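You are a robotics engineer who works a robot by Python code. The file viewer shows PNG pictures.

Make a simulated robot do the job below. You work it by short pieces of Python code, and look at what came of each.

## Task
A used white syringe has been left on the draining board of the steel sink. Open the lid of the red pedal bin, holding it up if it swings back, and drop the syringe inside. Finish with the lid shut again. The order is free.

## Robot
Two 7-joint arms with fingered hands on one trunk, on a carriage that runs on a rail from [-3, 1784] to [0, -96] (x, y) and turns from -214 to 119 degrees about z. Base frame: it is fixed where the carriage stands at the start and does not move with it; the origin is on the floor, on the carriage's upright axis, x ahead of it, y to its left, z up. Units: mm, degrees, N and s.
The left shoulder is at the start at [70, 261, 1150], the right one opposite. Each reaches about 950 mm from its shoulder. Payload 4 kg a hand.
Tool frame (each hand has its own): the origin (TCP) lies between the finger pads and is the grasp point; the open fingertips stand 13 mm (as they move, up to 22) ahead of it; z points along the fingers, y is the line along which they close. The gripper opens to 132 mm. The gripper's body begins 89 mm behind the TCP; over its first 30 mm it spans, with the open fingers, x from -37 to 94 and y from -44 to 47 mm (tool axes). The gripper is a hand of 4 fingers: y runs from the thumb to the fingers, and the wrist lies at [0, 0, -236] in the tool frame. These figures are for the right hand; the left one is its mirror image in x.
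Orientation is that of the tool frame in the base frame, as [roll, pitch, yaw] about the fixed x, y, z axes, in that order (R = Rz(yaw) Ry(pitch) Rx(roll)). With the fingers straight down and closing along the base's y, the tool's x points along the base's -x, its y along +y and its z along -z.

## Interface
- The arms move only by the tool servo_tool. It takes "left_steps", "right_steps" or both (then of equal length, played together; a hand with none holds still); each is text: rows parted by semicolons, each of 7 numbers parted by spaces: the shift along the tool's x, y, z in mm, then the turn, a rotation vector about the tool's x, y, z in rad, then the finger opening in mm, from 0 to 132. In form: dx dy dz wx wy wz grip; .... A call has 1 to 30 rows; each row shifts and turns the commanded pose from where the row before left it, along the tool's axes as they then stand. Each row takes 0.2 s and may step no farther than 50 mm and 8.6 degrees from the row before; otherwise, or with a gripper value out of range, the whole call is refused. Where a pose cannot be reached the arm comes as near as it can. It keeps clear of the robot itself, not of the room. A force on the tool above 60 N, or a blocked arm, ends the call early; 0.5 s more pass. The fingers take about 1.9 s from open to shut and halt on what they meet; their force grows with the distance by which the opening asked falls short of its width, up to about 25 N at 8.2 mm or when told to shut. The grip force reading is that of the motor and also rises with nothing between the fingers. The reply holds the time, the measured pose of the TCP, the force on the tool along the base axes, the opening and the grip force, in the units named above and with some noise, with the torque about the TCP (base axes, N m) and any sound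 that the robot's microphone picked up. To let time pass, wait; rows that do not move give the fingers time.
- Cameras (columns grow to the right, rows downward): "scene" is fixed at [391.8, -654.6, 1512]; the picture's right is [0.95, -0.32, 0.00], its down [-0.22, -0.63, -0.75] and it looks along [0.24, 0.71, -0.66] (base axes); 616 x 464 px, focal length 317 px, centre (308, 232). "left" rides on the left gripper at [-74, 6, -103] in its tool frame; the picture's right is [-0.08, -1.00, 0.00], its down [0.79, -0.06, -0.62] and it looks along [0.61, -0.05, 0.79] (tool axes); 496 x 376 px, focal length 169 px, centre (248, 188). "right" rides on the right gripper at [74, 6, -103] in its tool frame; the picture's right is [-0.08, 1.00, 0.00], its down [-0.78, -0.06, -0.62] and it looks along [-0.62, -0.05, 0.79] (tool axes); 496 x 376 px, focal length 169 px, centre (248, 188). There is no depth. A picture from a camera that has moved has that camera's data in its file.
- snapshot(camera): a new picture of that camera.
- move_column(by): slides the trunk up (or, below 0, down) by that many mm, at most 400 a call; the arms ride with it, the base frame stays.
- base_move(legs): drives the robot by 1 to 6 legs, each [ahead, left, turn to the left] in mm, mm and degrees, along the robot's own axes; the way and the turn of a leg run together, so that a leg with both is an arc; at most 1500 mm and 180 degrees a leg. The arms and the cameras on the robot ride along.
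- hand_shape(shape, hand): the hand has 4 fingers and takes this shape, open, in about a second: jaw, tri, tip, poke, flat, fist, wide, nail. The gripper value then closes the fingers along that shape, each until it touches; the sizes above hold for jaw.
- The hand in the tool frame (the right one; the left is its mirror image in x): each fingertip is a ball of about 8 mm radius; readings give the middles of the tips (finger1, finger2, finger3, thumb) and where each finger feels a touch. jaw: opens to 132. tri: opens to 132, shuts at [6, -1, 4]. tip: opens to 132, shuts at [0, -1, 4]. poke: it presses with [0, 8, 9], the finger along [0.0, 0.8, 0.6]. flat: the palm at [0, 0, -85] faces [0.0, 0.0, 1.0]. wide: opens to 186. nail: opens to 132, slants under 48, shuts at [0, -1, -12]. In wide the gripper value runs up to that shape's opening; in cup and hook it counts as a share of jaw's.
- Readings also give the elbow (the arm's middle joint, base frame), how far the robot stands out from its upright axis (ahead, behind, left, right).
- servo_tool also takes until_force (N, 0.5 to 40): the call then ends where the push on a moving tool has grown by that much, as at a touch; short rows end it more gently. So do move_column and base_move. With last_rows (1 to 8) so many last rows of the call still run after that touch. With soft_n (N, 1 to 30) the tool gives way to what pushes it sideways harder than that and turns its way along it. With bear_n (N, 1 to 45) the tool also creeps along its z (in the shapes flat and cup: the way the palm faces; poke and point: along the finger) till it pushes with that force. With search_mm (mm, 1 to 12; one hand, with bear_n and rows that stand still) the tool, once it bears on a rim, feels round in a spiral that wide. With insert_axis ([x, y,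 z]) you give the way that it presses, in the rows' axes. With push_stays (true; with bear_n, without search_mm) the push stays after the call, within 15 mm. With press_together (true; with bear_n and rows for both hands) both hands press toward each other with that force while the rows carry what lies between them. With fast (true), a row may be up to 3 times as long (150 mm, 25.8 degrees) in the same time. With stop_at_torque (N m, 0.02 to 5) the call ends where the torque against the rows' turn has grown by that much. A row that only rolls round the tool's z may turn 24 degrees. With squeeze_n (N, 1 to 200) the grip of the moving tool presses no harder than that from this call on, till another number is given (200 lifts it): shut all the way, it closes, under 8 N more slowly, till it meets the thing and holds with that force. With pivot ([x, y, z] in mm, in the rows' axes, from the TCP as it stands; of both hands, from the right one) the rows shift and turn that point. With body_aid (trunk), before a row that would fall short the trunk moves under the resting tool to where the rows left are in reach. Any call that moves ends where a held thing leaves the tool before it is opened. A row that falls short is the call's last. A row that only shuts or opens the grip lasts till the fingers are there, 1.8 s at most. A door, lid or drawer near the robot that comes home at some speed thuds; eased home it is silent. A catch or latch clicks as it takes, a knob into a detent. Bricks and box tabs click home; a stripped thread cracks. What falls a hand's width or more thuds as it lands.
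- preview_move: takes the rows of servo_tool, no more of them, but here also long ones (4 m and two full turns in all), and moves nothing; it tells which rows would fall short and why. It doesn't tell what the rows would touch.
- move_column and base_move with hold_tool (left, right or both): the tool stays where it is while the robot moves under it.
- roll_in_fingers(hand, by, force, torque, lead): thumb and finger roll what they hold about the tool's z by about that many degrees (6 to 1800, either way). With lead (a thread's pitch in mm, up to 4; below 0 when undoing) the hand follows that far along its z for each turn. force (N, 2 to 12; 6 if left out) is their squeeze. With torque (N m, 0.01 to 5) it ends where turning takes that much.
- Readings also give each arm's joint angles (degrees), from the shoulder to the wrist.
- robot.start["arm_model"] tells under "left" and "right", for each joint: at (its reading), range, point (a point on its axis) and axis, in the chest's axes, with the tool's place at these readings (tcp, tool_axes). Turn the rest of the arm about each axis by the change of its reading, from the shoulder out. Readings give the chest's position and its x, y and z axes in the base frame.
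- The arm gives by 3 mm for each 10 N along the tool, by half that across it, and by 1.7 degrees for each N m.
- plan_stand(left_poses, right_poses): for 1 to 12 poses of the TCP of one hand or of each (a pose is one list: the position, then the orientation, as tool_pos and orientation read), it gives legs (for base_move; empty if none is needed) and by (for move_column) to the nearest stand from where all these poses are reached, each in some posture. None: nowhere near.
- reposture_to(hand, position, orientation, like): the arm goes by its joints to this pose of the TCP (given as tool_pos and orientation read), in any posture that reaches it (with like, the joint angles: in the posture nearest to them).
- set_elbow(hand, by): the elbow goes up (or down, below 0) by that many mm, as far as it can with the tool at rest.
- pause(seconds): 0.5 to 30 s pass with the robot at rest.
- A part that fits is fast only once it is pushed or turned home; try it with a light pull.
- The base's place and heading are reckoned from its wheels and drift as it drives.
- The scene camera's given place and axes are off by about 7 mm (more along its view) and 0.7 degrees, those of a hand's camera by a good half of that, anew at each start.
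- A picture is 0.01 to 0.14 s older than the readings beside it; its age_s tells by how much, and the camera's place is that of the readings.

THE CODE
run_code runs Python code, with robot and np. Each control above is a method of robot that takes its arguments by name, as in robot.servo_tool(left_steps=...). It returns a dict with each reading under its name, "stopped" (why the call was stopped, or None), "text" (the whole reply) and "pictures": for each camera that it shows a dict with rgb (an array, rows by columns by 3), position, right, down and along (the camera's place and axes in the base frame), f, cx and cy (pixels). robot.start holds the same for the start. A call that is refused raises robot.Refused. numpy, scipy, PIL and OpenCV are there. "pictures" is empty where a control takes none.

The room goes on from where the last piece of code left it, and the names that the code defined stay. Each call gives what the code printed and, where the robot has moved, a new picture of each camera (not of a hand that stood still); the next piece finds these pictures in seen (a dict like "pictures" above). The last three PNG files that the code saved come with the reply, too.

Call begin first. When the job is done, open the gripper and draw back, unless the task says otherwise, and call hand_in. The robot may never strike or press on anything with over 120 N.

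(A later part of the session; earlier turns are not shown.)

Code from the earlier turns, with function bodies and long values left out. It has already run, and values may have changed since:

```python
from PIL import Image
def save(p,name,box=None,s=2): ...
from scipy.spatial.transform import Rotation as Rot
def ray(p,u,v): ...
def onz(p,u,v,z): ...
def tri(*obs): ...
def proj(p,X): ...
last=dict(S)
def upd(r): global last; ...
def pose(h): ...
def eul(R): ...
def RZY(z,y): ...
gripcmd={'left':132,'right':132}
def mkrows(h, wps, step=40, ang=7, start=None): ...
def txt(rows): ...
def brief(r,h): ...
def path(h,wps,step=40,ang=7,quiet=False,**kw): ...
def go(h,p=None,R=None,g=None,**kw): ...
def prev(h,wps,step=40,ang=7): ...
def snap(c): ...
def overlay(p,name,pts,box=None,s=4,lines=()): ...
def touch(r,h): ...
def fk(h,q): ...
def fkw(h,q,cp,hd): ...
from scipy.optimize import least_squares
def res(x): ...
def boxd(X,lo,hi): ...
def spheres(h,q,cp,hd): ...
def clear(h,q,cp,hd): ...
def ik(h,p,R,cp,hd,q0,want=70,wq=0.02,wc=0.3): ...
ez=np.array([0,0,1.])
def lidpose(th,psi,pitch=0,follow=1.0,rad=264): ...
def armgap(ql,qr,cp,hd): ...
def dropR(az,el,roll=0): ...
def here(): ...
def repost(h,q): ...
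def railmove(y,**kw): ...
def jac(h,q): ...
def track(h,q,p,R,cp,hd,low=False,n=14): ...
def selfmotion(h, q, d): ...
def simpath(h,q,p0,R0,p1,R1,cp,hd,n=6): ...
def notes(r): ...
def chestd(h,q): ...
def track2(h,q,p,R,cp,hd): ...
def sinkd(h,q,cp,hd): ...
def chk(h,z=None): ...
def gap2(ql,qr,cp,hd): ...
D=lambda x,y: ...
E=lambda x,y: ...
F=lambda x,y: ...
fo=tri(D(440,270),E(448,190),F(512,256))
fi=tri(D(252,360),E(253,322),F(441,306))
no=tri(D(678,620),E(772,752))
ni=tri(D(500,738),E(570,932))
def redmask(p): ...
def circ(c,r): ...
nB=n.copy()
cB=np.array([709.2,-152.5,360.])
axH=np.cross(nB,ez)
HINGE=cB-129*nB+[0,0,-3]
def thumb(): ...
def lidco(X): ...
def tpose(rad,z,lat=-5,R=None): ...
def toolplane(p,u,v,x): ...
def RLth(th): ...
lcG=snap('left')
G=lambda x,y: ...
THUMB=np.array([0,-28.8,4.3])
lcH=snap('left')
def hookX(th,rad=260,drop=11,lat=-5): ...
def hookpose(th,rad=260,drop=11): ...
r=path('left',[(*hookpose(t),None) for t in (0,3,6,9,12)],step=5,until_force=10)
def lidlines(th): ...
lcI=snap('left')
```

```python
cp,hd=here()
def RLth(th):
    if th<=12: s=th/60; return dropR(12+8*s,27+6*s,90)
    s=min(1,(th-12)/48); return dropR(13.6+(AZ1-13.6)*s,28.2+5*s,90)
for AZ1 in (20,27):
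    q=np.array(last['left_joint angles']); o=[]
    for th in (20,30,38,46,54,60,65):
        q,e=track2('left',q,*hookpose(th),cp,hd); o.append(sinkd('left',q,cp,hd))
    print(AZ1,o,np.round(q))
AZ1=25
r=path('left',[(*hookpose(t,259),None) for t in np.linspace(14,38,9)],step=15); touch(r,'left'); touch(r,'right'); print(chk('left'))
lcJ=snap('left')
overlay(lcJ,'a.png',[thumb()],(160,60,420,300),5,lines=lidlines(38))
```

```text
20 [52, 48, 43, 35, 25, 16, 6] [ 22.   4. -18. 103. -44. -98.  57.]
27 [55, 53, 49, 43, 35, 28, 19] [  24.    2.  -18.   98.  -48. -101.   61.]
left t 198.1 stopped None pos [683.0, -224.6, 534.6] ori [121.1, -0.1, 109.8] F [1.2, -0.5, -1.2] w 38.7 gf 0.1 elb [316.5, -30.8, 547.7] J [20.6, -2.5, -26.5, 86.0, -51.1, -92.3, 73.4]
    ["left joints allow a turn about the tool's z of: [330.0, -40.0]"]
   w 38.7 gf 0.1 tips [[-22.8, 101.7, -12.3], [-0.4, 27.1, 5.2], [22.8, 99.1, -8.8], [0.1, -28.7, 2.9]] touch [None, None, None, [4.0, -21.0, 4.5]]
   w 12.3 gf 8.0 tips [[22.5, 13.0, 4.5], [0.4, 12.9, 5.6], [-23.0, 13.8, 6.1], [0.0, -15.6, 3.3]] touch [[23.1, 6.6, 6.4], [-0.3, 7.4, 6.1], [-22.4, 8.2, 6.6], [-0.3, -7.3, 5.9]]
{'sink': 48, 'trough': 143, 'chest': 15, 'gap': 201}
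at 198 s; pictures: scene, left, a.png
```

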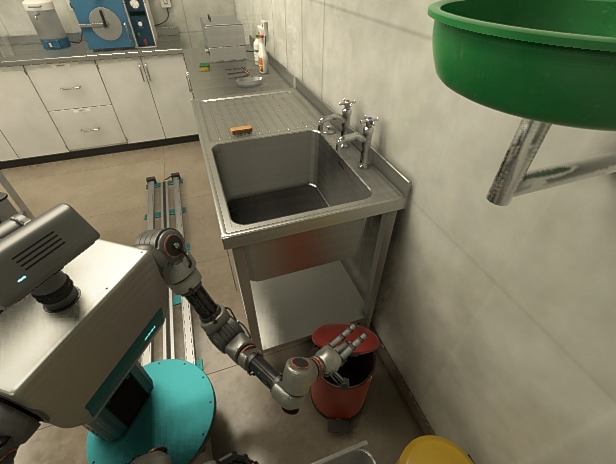

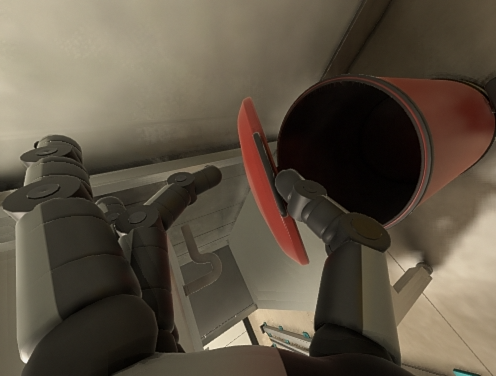

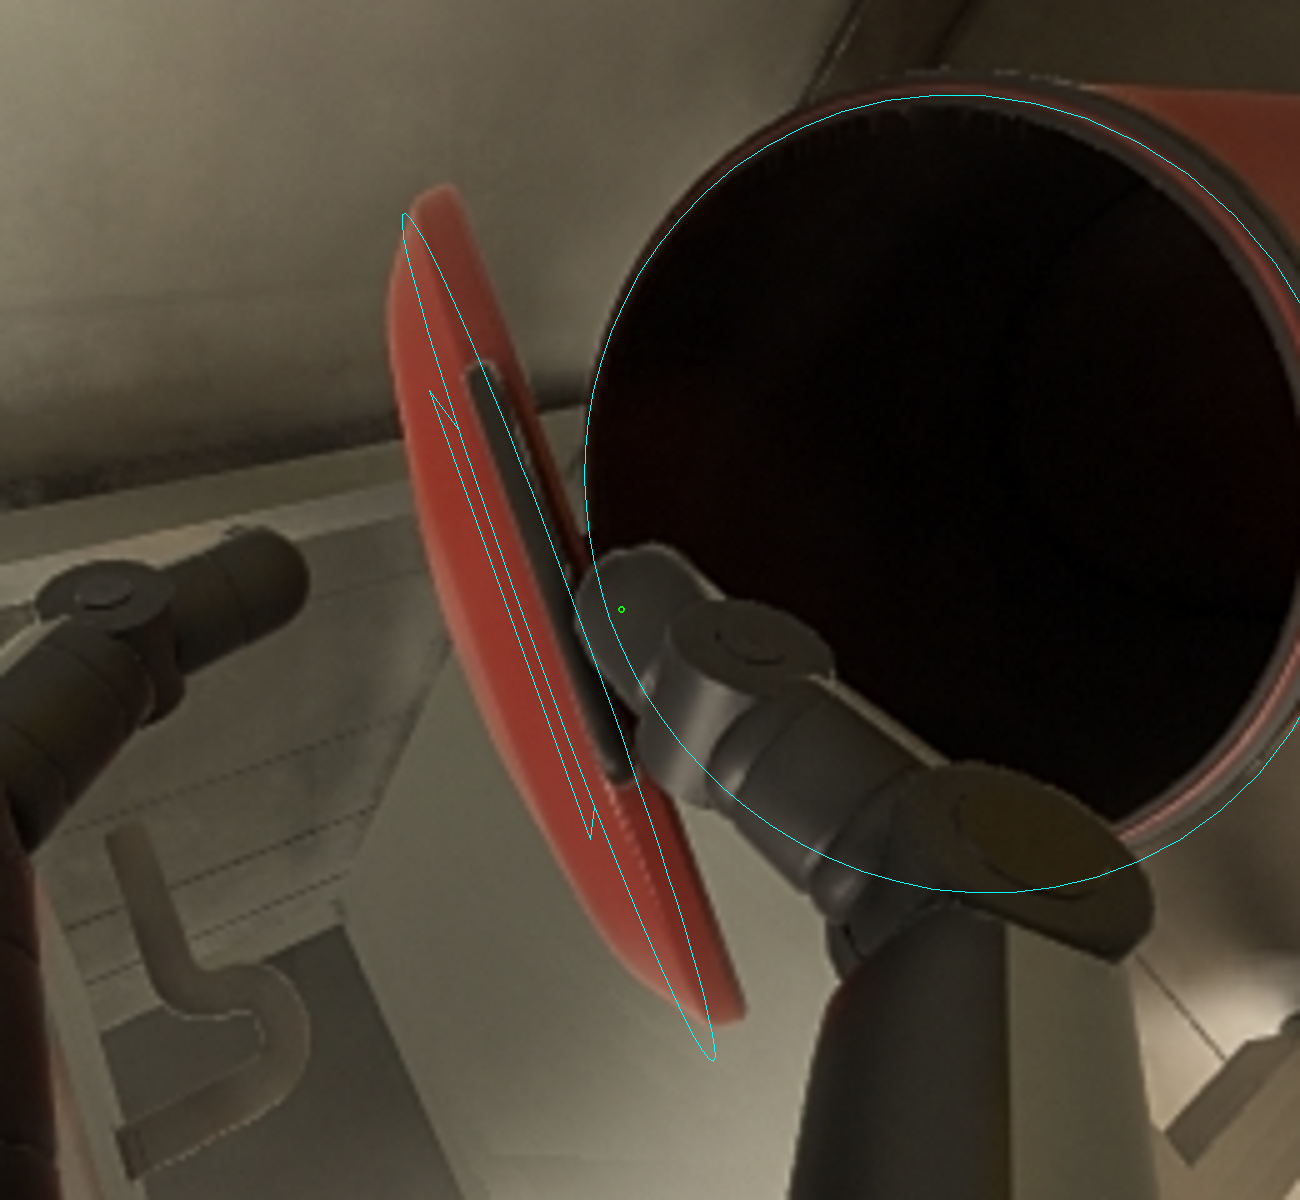

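```python
AZ1=26
r=path('left',[(*hookpose(t,259),None) for t in np.linspace(41,52,4)],step=15); touch(r,'left'); print(chk('left'))
if chk('left')['sink']>25 and r['left_touch'] and r['left_touch'][3]:
    r=path('left',[(*hookpose(t,259),None) for t in np.linspace(55,61,3)],step=15); touch(r,'left'); print(chk('left'))
touch(r,'right')
lcK=snap('left')
overlay(lcK,'a.png',[thumb()],(160,60,440,300),5,lines=lidlines(61))
save(snap('scene'),'b.png',(180,230,420,450),6)
```

```text
left t 200.1 stopped None pos [702.7, -181.2, 580.1] ori [122.3, 0.2, 113.7] F [-0.9, 0.0, -0.2] w 38.3 gf 0.1 elb [333.3, -29.8, 552.2] J [22.7, -1.0, -21.6, 92.4, -49.7, -97.0, 66.4]
    ["left joints allow a turn about the tool's z of: [260.0, -60.0]"]
   w 38.3 gf 0.1 tips [[-22.8, 101.7, -12.3], [-0.4, 27.1, 5.2], [22.8, 99.1, -8.8], [0.4, -28.7, 4.0]] touch [None, None, None, [4.8, -20.9, 5.3]]
{'sink': 36, 'trough': 160, 'chest': 23, 'gap': 252}
left t 201.2 stopped None pos [711.8, -152.3, 604.6] ori [123.4, 0.1, 116.1] F [0.1, 0.6, -0.5] w 37.8 gf 0.0 elb [352.5, -24.8, 554.9] J [24.2, 0.9, -19.2, 96.3, -48.0, -100.7, 62.7]
    ["left joints allow a turn about the tool's z of: [250.0, -70.0]"]
   w 37.8 gf 0.0 tips [[-22.8, 101.7, -12.3], [-0.4, 27.1, 5.2], [22.8, 99.1, -8.8], [-0.1, -27.6, 3.7]] touch [None, None, None, [5.3, -20.5, 5.1]]
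{'sink': 23, 'trough': 178, 'chest': 31, 'gap': 275}
   w 12.4 gf 8.4 tips [[22.5, 13.0, 4.5], [0.4, 12.9, 5.6], [-23.5, 14.5, 5.3], [0.0, -15.6, 3.3]] touch [[22.7, 6.9, 7.7], [-0.5, 6.9, 6.1], [-22.8, 8.2, 7.1], [0.3, -8.2, 5.9]]
at 201 s; pictures: scene, left, a.png, b.png
```

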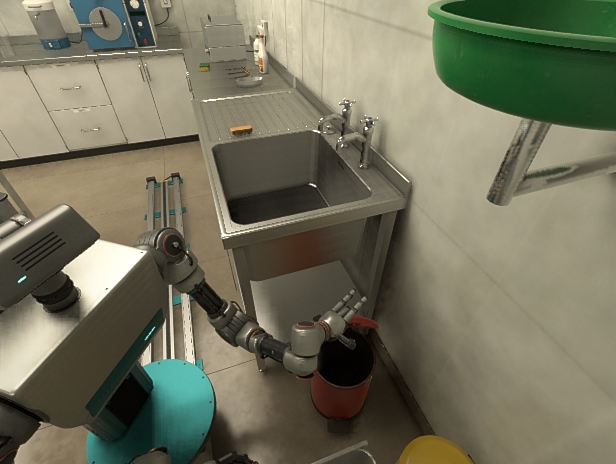

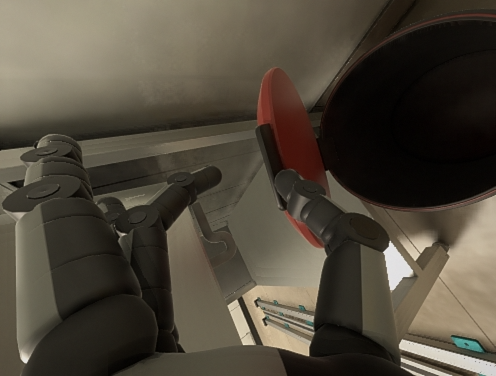

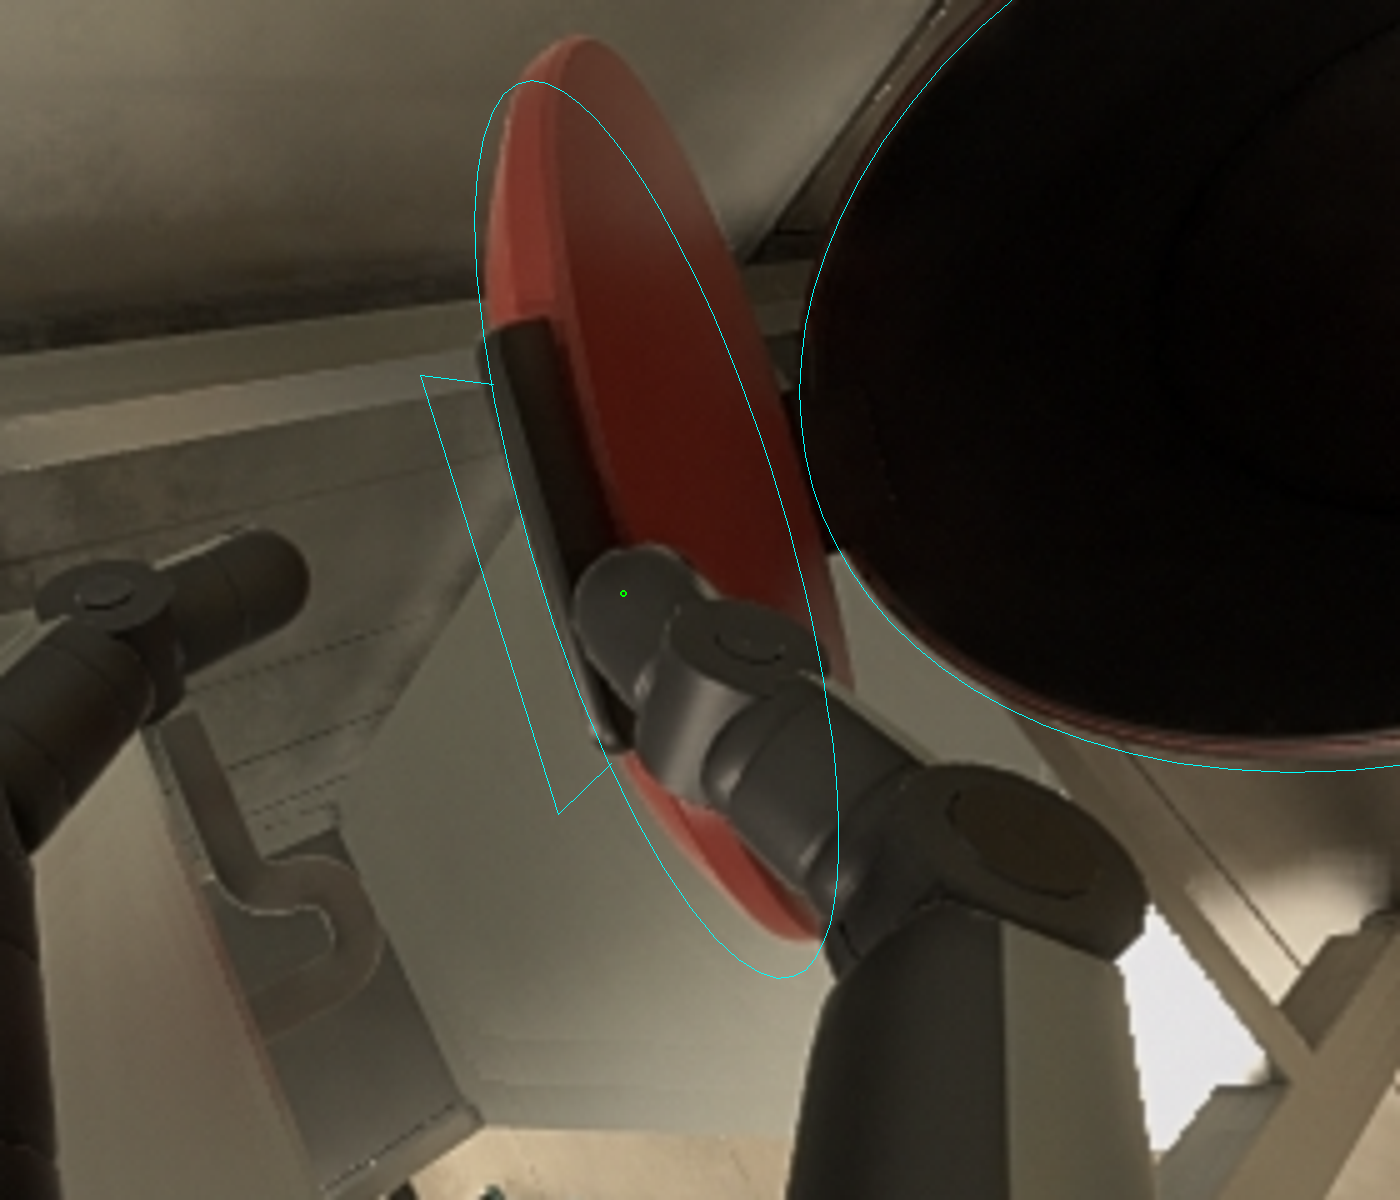

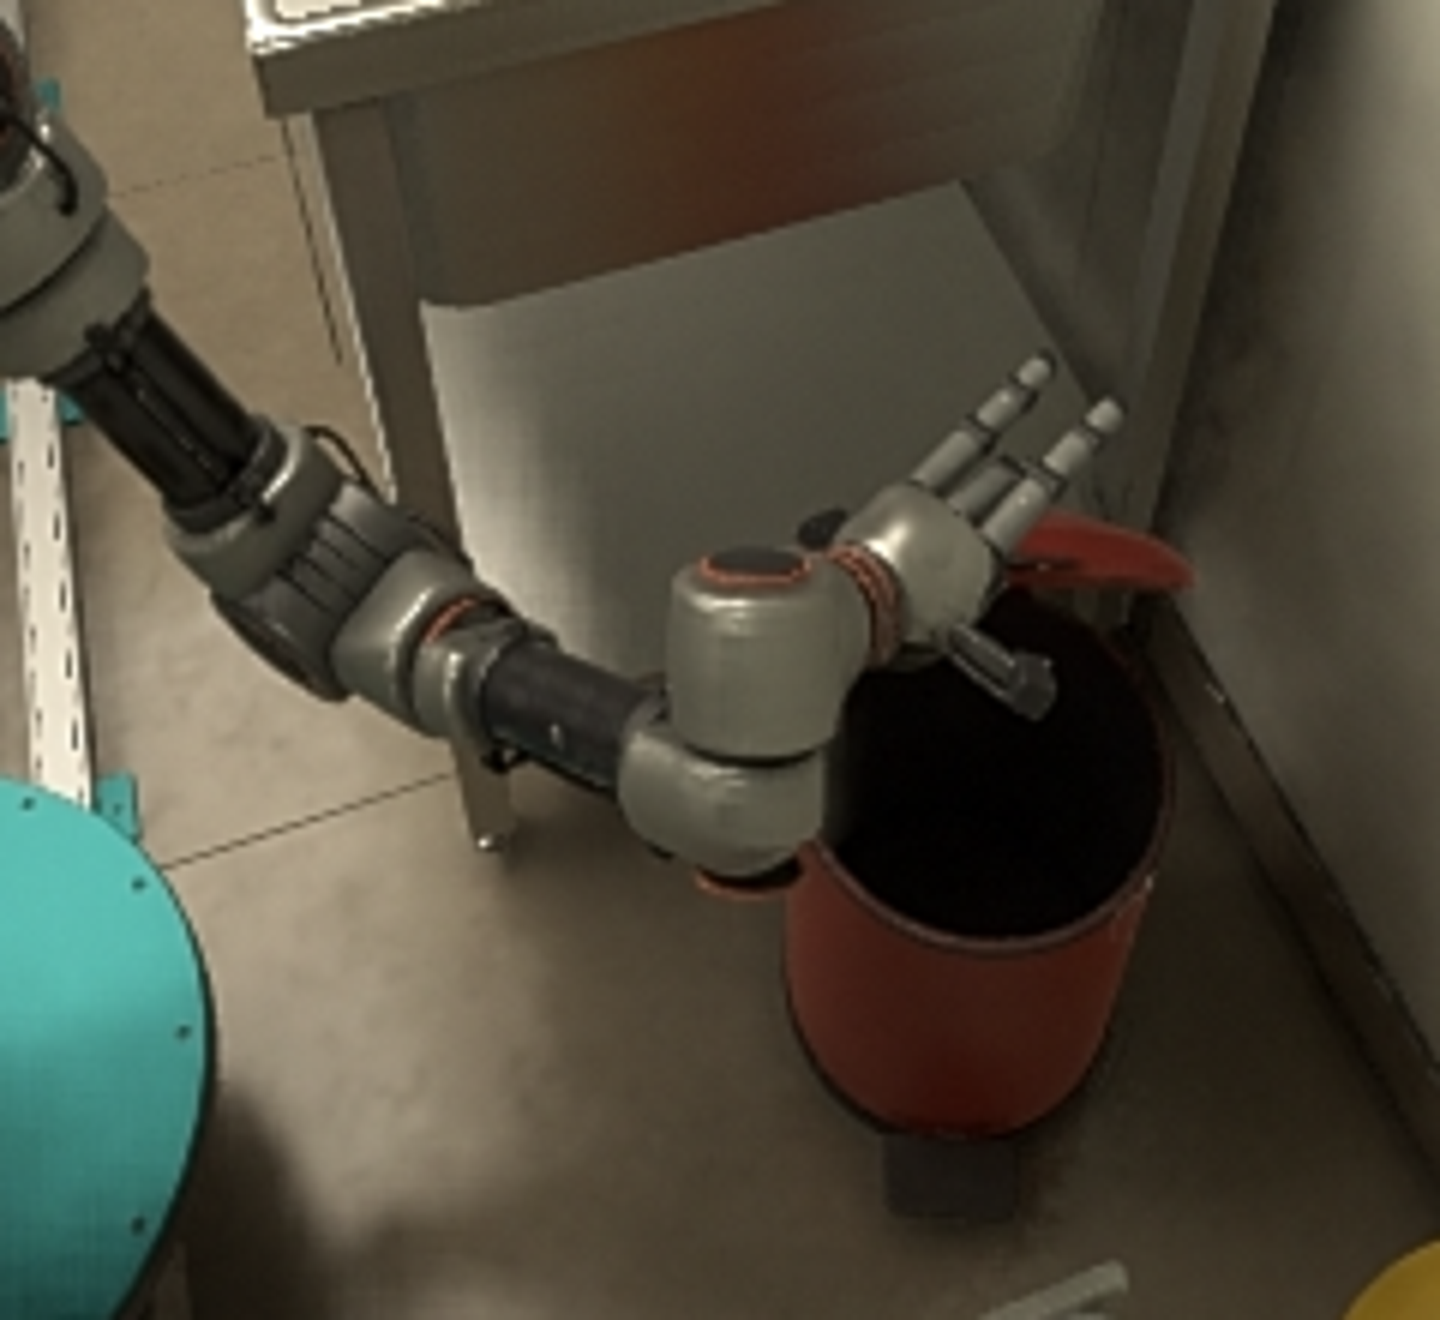

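```python
P,R=pose('left'); tc=P+R.apply(last['left_touch'][3]); nrm=R.apply(np.array(last['left_touch'][3])-np.array(last['left_fingertips'][3])); nrm/=np.linalg.norm(nrm)
print('contact normal angle',np.degrees(np.arctan2(nrm@-nB,nrm[2])),nrm@axH)
def edgefit(p,a,b,L=66):
    f=least_squares(lambda X:np.r_[proj(p,X-axH*L/2)-a,proj(p,X+axH*L/2)-b],thumb()); return f.x,f.fun
for p,a,b,th in ((lcI,(160+585/6,80+312/6),(160+775/6,80+840/6),12),(lcJ,(160+483/5,60+365/5),(160+625/5,60+778/5),38),(lcK,(160+490/5,60+340/5),(160+607/5,60+745/5),61)):
    X,res_=edgefit(p,np.array(a),np.array(b)); d=X-HINGE
    print(th,X,res_,'radius',np.hypot(d@nB,d[2]),'angle',np.degrees(np.arctan2(d[2],d@nB)),'lat',d@-axH)
d=tc-HINGE; print('contact radius',np.hypot(d@nB,d[2]),'angle',np.degrees(np.arctan2(d[2],d@nB)),'lat',d@-axH)
cp,hd=here()
pD=np.array([685,-188,420.]); RD=dropR(27,25)
WP=[(np.array([380,-372,410.]),dropR(3,26)),(np.array([460,-345,425.]),dropR(10,25)),(np.array([550,-295,435.]),dropR(20,24)),(np.array([625,-238,435.]),dropR(27,24)),(pD,RD)]
q=np.array(last['right_joint angles']); p0,R0=pose('right')
for p,Rr in WP:
    for s in (0.5,1):
        q,e=track2('right',q,p0+(p-p0)*s,Rr,cp,hd)
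    p0=p; X,rr,_,t,Rm=spheres('right',q,cp,hd)
    print(p,round(e),np.round(q),'trough',int(clear('right',q,cp,hd)[0]['trough'].min()),'gap',gap2(last['left_joint angles'],q,cp,hd),'cam',X[-1],'syr low',t+Rm@[57,0,8])
```

```text
contact normal angle 55.130819597758446 0.07575483544920661
12 [ 656.5 -279.3  414.4] [-1.2  0.5  1.1 -0.4] radius 272.4501944034507 angle 12.156287780369434 lat -0.4766997485134772
38 [ 680.6 -232.8  517.9] [-0.7  0.3  0.7 -0.3] radius 267.84883212921375 angle 36.933263987445734 lat 4.110093011626551
61 [ 713.  -156.6  584.6] [-0.8  0.3  0.8 -0.3] radius 262.7959300084674 angle 60.02102028992252 lat 5.026117664582213
contact radius 261.97002467742624 angle 60.350153294828466 lat -6.27235834201263
[ 380. -372.  410.] 0 [-12.  11. -39. 110.  -3. -30. -86.] trough 109 gap 187 cam [ 250.4 -372.8  390.8] syr low [ 362.2 -372.9  355.3]
[ 460. -345.  425.] 0 [  1.   8. -46. 102.   5. -32. -88.] trough 97 gap 141 cam [ 331.8 -361.5  403.6] syr low [ 443.4 -347.9  370. ]
[ 550. -295.  435.] 0 [ 17.   3. -55.  88.  18. -29. -92.] trough 71 gap 93 cam [ 427.  -333.4  411.3] syr low [ 535.1 -300.4  379.7]
[ 625. -238.  435.] 0 [ 30.  -5. -64.  70.  30. -23. -95.] trough 70 gap 29 cam [ 507.5 -291.1  411.3] syr low [ 610.9 -245.2  379.7]
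[ 685. -188.  420.] 0 [ 44. -18. -89.  38.  17.  -2. -57.] trough 99 gap 40 cam [ 567.2 -241.3  398.6] syr low [ 670.  -195.6  365. ]
at 201 s; pictures: none, as the robot has not moved
```

```python
p,R=pose('left'); radial=Rot.from_rotvec(axH*np.radians(60)).apply(nB)
r=go('left',p-7*radial,R,step=3); touch(r,'left'); print(chk('left'))
lcL=snap('left')
P,R=pose('left'); tc=P+R.apply(last['left_touch'][3]); nrm=R.apply(np.array(last['left_touch'][3])-np.array(last['left_fingertips'][3])); nrm/=np.linalg.norm(nrm)
print('contact normal angle',np.degrees(np.arctan2(nrm@-nB,nrm[2])))
overlay(lcL,'a.png',[thumb(),tc],(220,90,340,240),8)
```

```text
left t 202.1 stopped None pos [713.7, -148.0, 599.3] ori [123.3, 0.0, 116.2] F [0.1, -0.2, -0.2] w 38.1 gf 0.1 elb [350.2, -20.2, 552.1] J [23.6, 1.1, -18.9, 96.1, -47.9, -100.0, 63.1]
    ["left joints allow a turn about the tool's z of: [250.0, -70.0]"]
   w 38.1 gf 0.1 tips [[-22.8, 101.7, -12.3], [-0.4, 27.1, 5.2], [22.8, 99.1, -8.8], [-0.1, -27.6, 3.7]] touch [None, None, None, [5.5, -21.3, 6.0]]
{'sink': 22, 'trough': 182, 'chest': 32, 'gap': 275}
contact normal angle 62.65398178767942
at 202 s; pictures: scene, left, a.png
```

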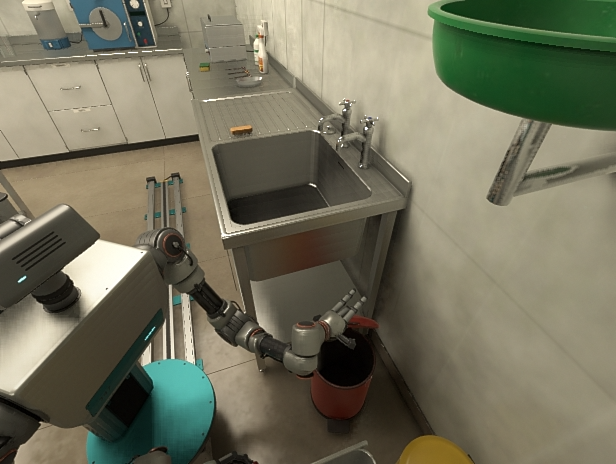

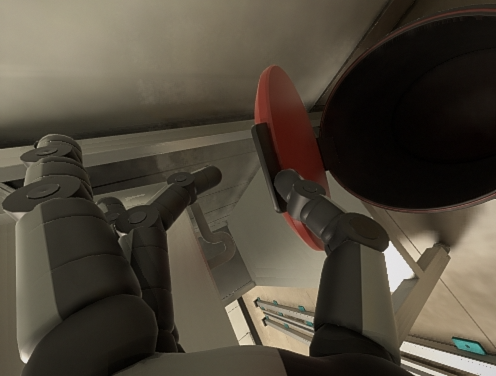

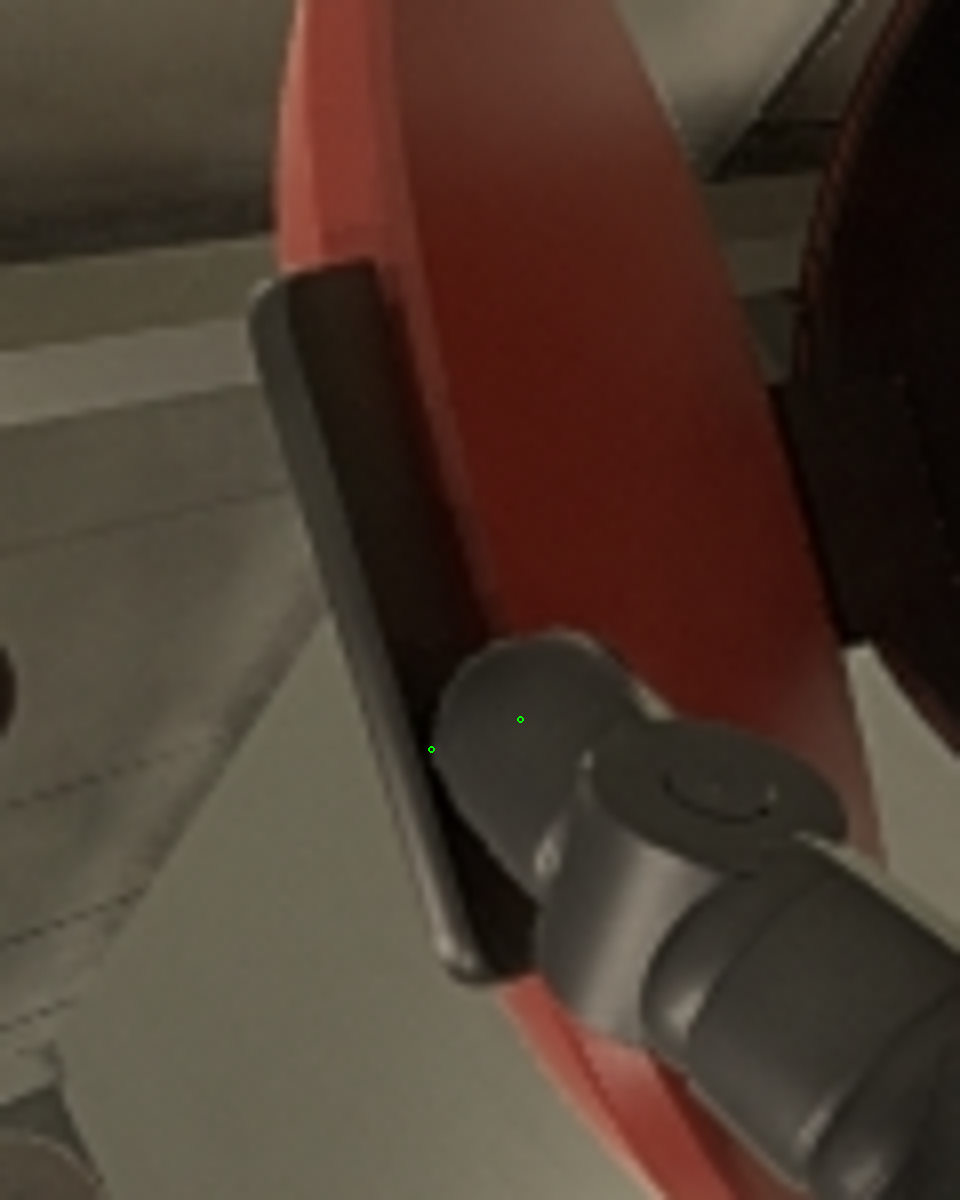

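```python
for p,Rr in WP:
    r=go('right',p,Rr,step=25,ang=4,quiet=True)
    print(r['stopped'],np.round(np.array(r['right_tool_pos'])-p),r['right_ft_force'],r['right_grip_width'],r['right_joint angles'],chk('right'),gap2(last['left_joint angles'],last['right_joint angles'],*here()),notes(r),r['left_tool_pos'],r.get('left_touch'))
    if r['stopped'] or chk('right')['trough']<35: break
touch(r,'right')
rcM=snap('right'); lcM=snap('left'); scM=snap('scene')
P,R=pose('right'); syr=[P+R.apply([x,-1,9]) for x in (-57,57)]
drop=[[P+R.apply([0,-1,9]),np.r_[(P+R.apply([0,-1,9]))[:2],350]]]
overlay(rcM,'a.png',[],None,2.5,lines=[circ(cB+[0,0,-10],118)]+drop)
overlay(lcM,'b.png',[],(250,0,496,260),5,lines=[circ(cB+[0,0,-10],118),syr]+drop)
overlay(scM,'c.png',[],(220,270,420,464),6,lines=[circ(cB+[0,0,-10],118),syr]+drop)
```

```text
None [-0. -1. -0.] [-0.4, -0.9, 0.7] 12.4 [-11.9, 10.9, -39.6, 110.0, -3.4, -29.5, -85.4] {'sink': 368, 'trough': 109, 'chest': 66, 'gap': 213} 181 [] [713.7, -148.1, 599.4] None
None [-0. -0. -1.] [0.1, 0.4, 0.9] 12.6 [1.4, 8.0, -46.1, 102.1, 4.4, -32.5, -87.5] {'sink': 333, 'trough': 96, 'chest': 53, 'gap': 153} 136 [] [713.8, -148.1, 599.1] [None, None, None, [5.4, -21.4, 6.1]]
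None [1. 0. 1.] [-0.1, -0.3, 0.6] 12.7 [16.8, 2.9, -54.4, 88.5, 17.4, -30.0, -92.5] {'sink': 298, 'trough': 72, 'chest': 30, 'gap': 91} 91 [] [713.7, -148.1, 599.1] [None, None, None, [5.6, -21.4, 7.3]]
None [-1.  1.  1.] [-0.7, -0.3, 0.2] 12.7 [29.9, -5.4, -63.1, 70.2, 30.3, -23.3, -96.5] {'sink': 264, 'trough': 73, 'chest': -1, 'gap': 26} 26 [] [713.8, -148.2, 599.1] [None, None, None, [4.7, -22.0, 5.8]]
None [-7. -7.  1.] [-0.1, 0.1, -0.5] 12.7 [43.3, -15.2, -85.2, 44.2, 25.4, -5.7, -69.4] {'sink': 235, 'trough': 85, 'chest': -12, 'gap': 32} 32 ["right hand out of reach, approached as far as the arm can: row 4 (row 4: the arm would meet the robot's body; short by 10.0 mm and 0.0 degrees)"] [713.8, -148.3, 599.0] None
   w 12.7 gf 8.4 tips [[22.5, 13.0, 4.5], [0.4, 12.9, 5.6], [-23.1, 13.3, 4.9], [0.0, -15.6, 3.3]] touch [[23.1, 6.4, 7.5], [-0.4, 6.8, 5.9], [-23.3, 7.4, 6.7], [-0.7, -7.9, 6.0]]
at 209 s; pictures: scene, right, a.png, b.png, c.png
```

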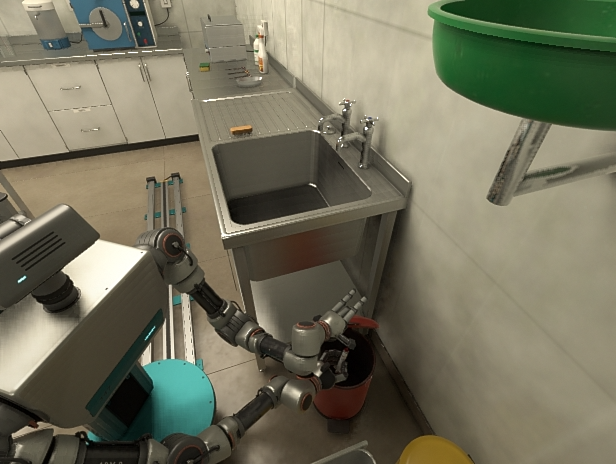

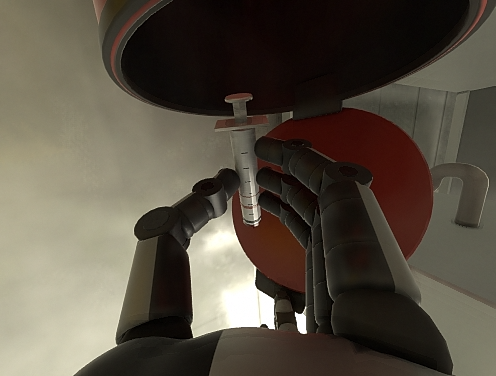

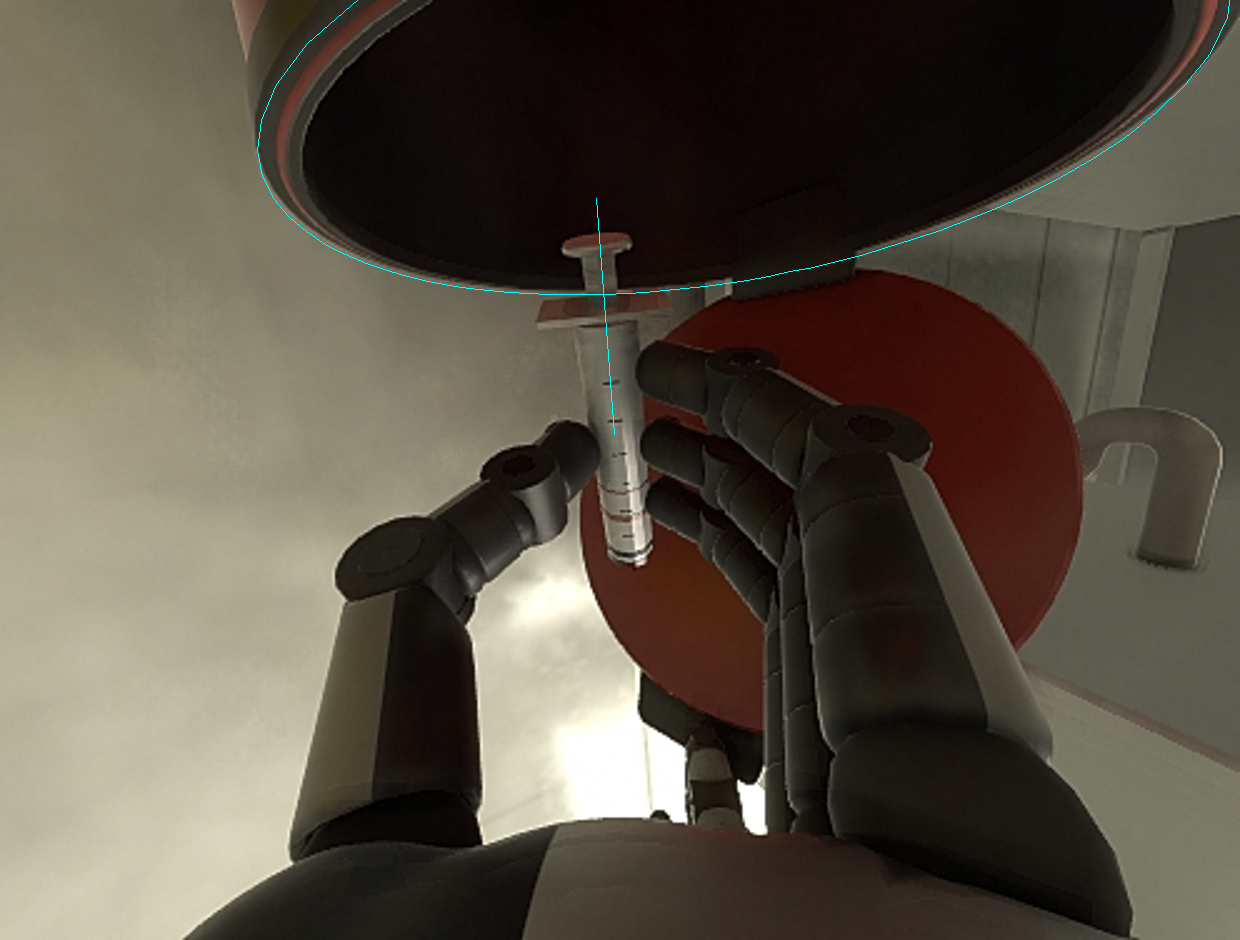

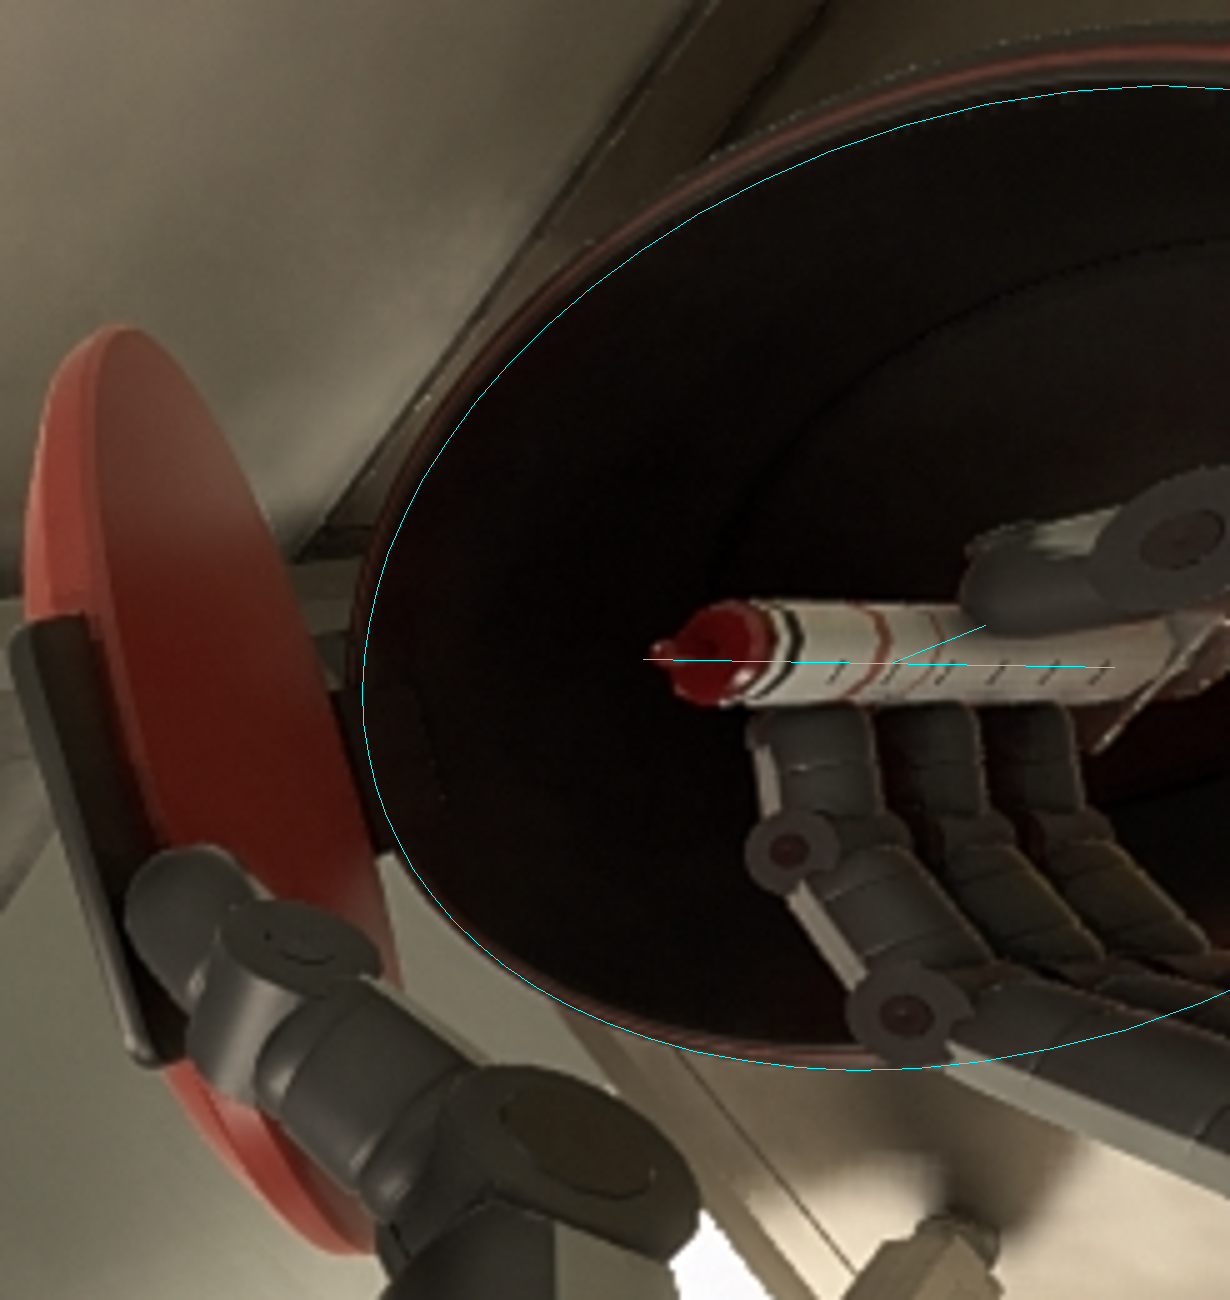

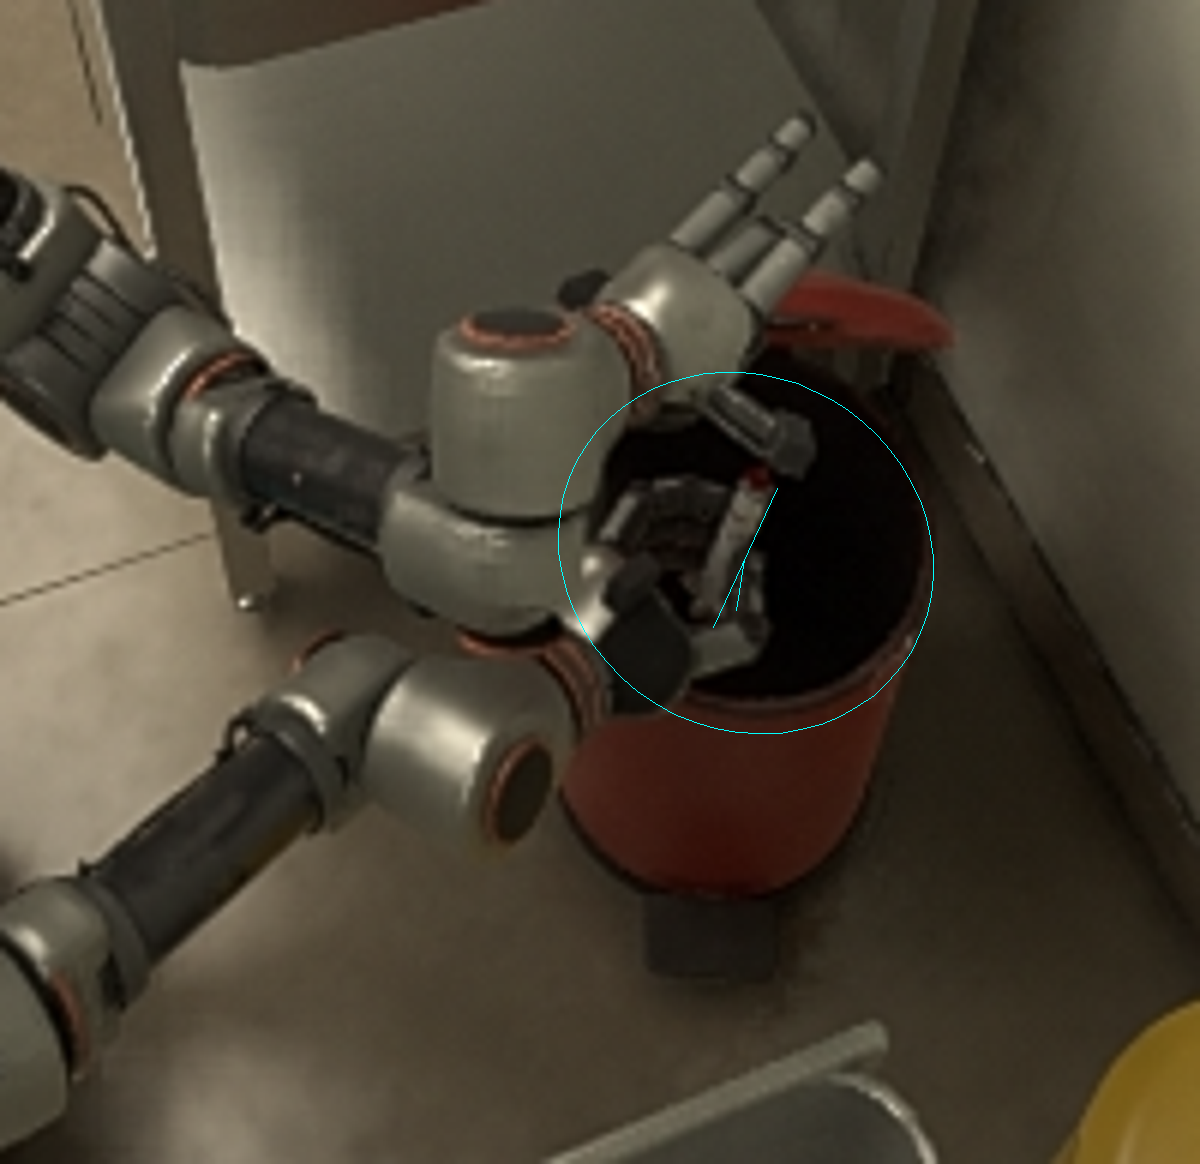

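```python
r=upd(robot.servo_tool(right_steps='0 0 0 0 0 0 50; 0 0 0 0 0 0 50; 0 0 0 0 0 0 50; 0 0 0 0 0 0 50')); gripcmd['right']=50
brief(r,'right'); touch(r,'right'); touch(r,'left')
lcN=snap('left')
def bright(p,name,box,s,g=0.5):
    a=(255*(p['rgb']/255.)**g).astype(np.uint8); im=Image.fromarray(a).crop(box); im.resize((int(im.width*s),int(im.height*s)),Image.BICUBIC).save(name)
bright(lcN,'a.png',(250,0,496,260),5)
```

```text
right t 211.4 stopped None pos [678.1, -195.4, 420.5] ori [179.7, 65.3, -152.8] F [0.1, -0.4, -0.9] w 49.7 gf 0.1 elb [178.1, -378.3, 629.7] J [43.3, -15.2, -85.1, 44.3, 25.3, -5.9, -69.4]
    ["right joints allow a turn about the tool's z of: [0.0, -50.0]", 'heard: thud']
   w 49.7 gf 0.1 tips [[22.7, 33.3, 4.0], [-0.1, 33.9, 5.0], [-23.1, 33.3, 5.3], [0.0, -34.2, 3.0]] touch None
   w 36.1 gf 0.1 tips [[-22.8, 101.7, -12.3], [-0.4, 27.1, 5.2], [22.8, 99.1, -8.8], [0.0, -28.0, 3.1]] touch [None, None, None, [5.3, -19.8, 7.1]]
at 211 s; pictures: scene, right, a.png
```

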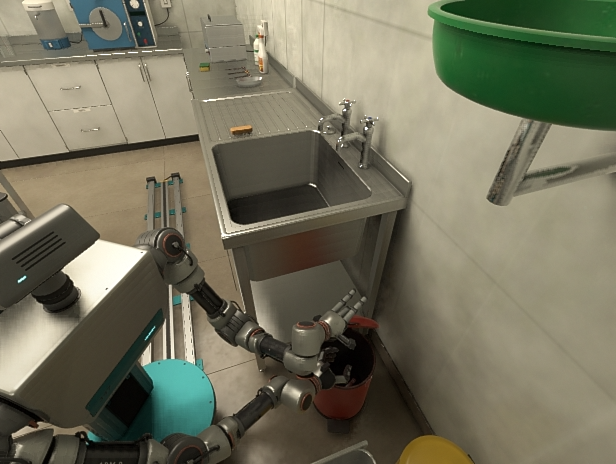

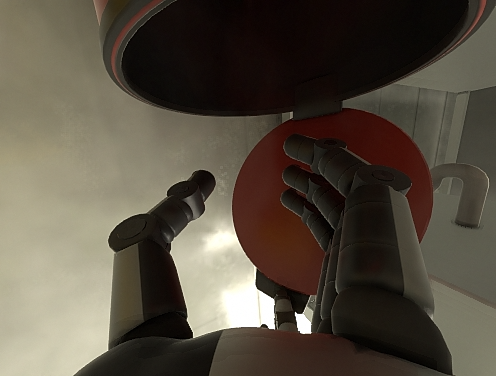

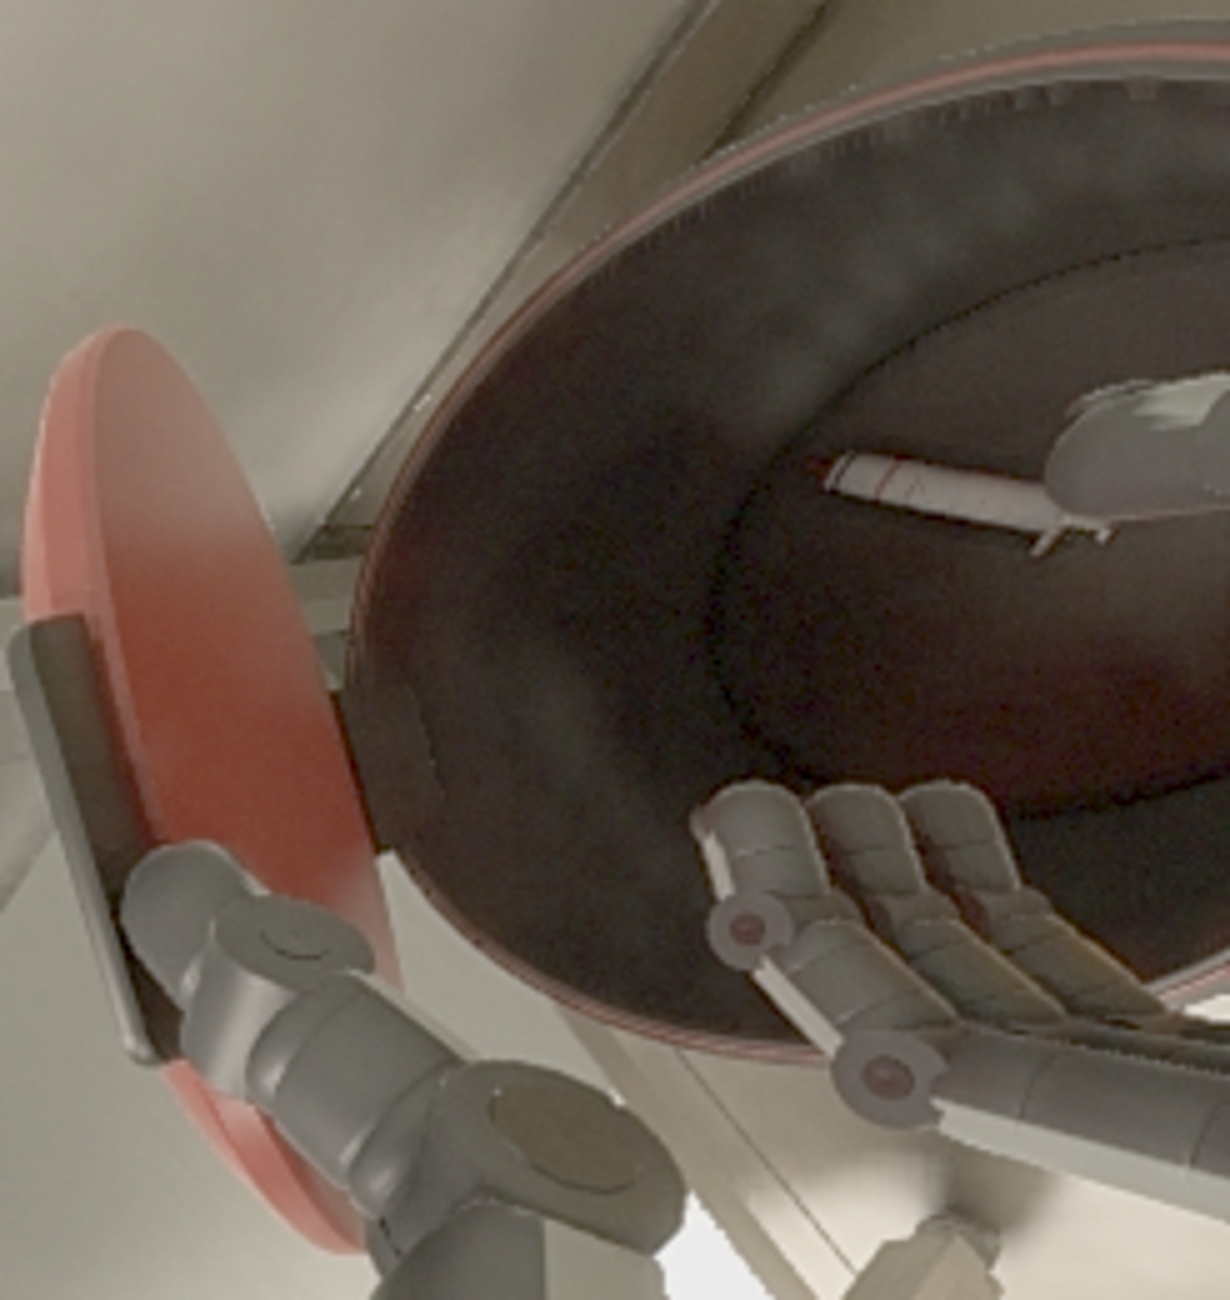

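```python
back=[([648,-219,426],dropR(26,25)),([605,-255,428],dropR(24,24)),([550,-297,425],dropR(19,24)),([470,-345,415],dropR(10,25)),([380,-375,400],dropR(3,26)),([280,-400,375],dropR(0,28))]
for p,Rr in back:
    cp,hd=here(); q,e=track2('right',last['right_joint angles'],np.array(p,float),Rr,cp,hd); pr=int(clear('right',q,cp,hd)[0]['trough'].min())
    if pr<35: print('predicted',pr); break
    r=go('right',p,Rr,step=25,ang=4,quiet=True); a=chk('right')
    if r['stopped']: break
    if a['trough']<85: r=upd(robot.set_elbow(hand='right',by=-30))
    print(pr,a,'->',chk('right'),r['right_joint angles'],r['right_ft_force'],r.get('left_touch'))
lcO=snap('left'); bright(lcO,'a.png',(250,0,496,260),4)
```

```text
55 {'sink': 253, 'trough': 55, 'chest': 0, 'gap': 40} -> {'sink': 244, 'trough': 69, 'chest': -6, 'gap': 25} [36.0, -8.7, -73.1, 59.6, 23.5, -16.4, -80.6] [0.4, -1.2, -0.4] [None, None, None, [5.0, -22.0, 6.0]]
52 {'sink': 273, 'trough': 55, 'chest': 16, 'gap': 65} -> {'sink': 268, 'trough': 99, 'chest': -8, 'gap': 34} [21.4, -7.0, -52.5, 74.9, 26.4, -27.9, -105.2] [0.1, 0.2, 0.4] [None, None, None, [5.0, -22.1, 5.8]]
97 {'sink': 294, 'trough': 101, 'chest': 17, 'gap': 87} -> {'sink': 294, 'trough': 101, 'chest': 17, 'gap': 87} [12.1, -1.1, -47.9, 88.1, 19.3, -32.0, -101.9] [-0.2, 0.9, -0.1] [None, None, None, [5.1, -22.5, 6.6]]
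108 {'sink': 329, 'trough': 107, 'chest': 38, 'gap': 148} -> {'sink': 329, 'trough': 107, 'chest': 38, 'gap': 148} [-0.1, 3.7, -41.6, 100.0, 8.6, -32.6, -96.6] [0.7, -0.1, -0.2] [None, None, None, [5.8, -22.0, 5.5]]
112 {'sink': 368, 'trough': 112, 'chest': 54, 'gap': 210} -> {'sink': 368, 'trough': 112, 'chest': 54, 'gap': 210} [-13.2, 7.7, -35.9, 109.3, 3.2, -30.2, -95.0] [0.6, -0.1, -0.4] [None, None, None, [4.7, -21.6, 5.2]]
112 {'sink': 432, 'trough': 112, 'chest': 84, 'gap': 293} -> {'sink': 432, 'trough': 112, 'chest': 84, 'gap': 293} [-25.9, 15.6, -30.9, 115.7, 2.5, -23.7, -94.0] [0.2, -0.6, -0.5] [None, None, None, [5.1, -21.8, 6.1]]
at 220 s; pictures: scene, right, a.png
```

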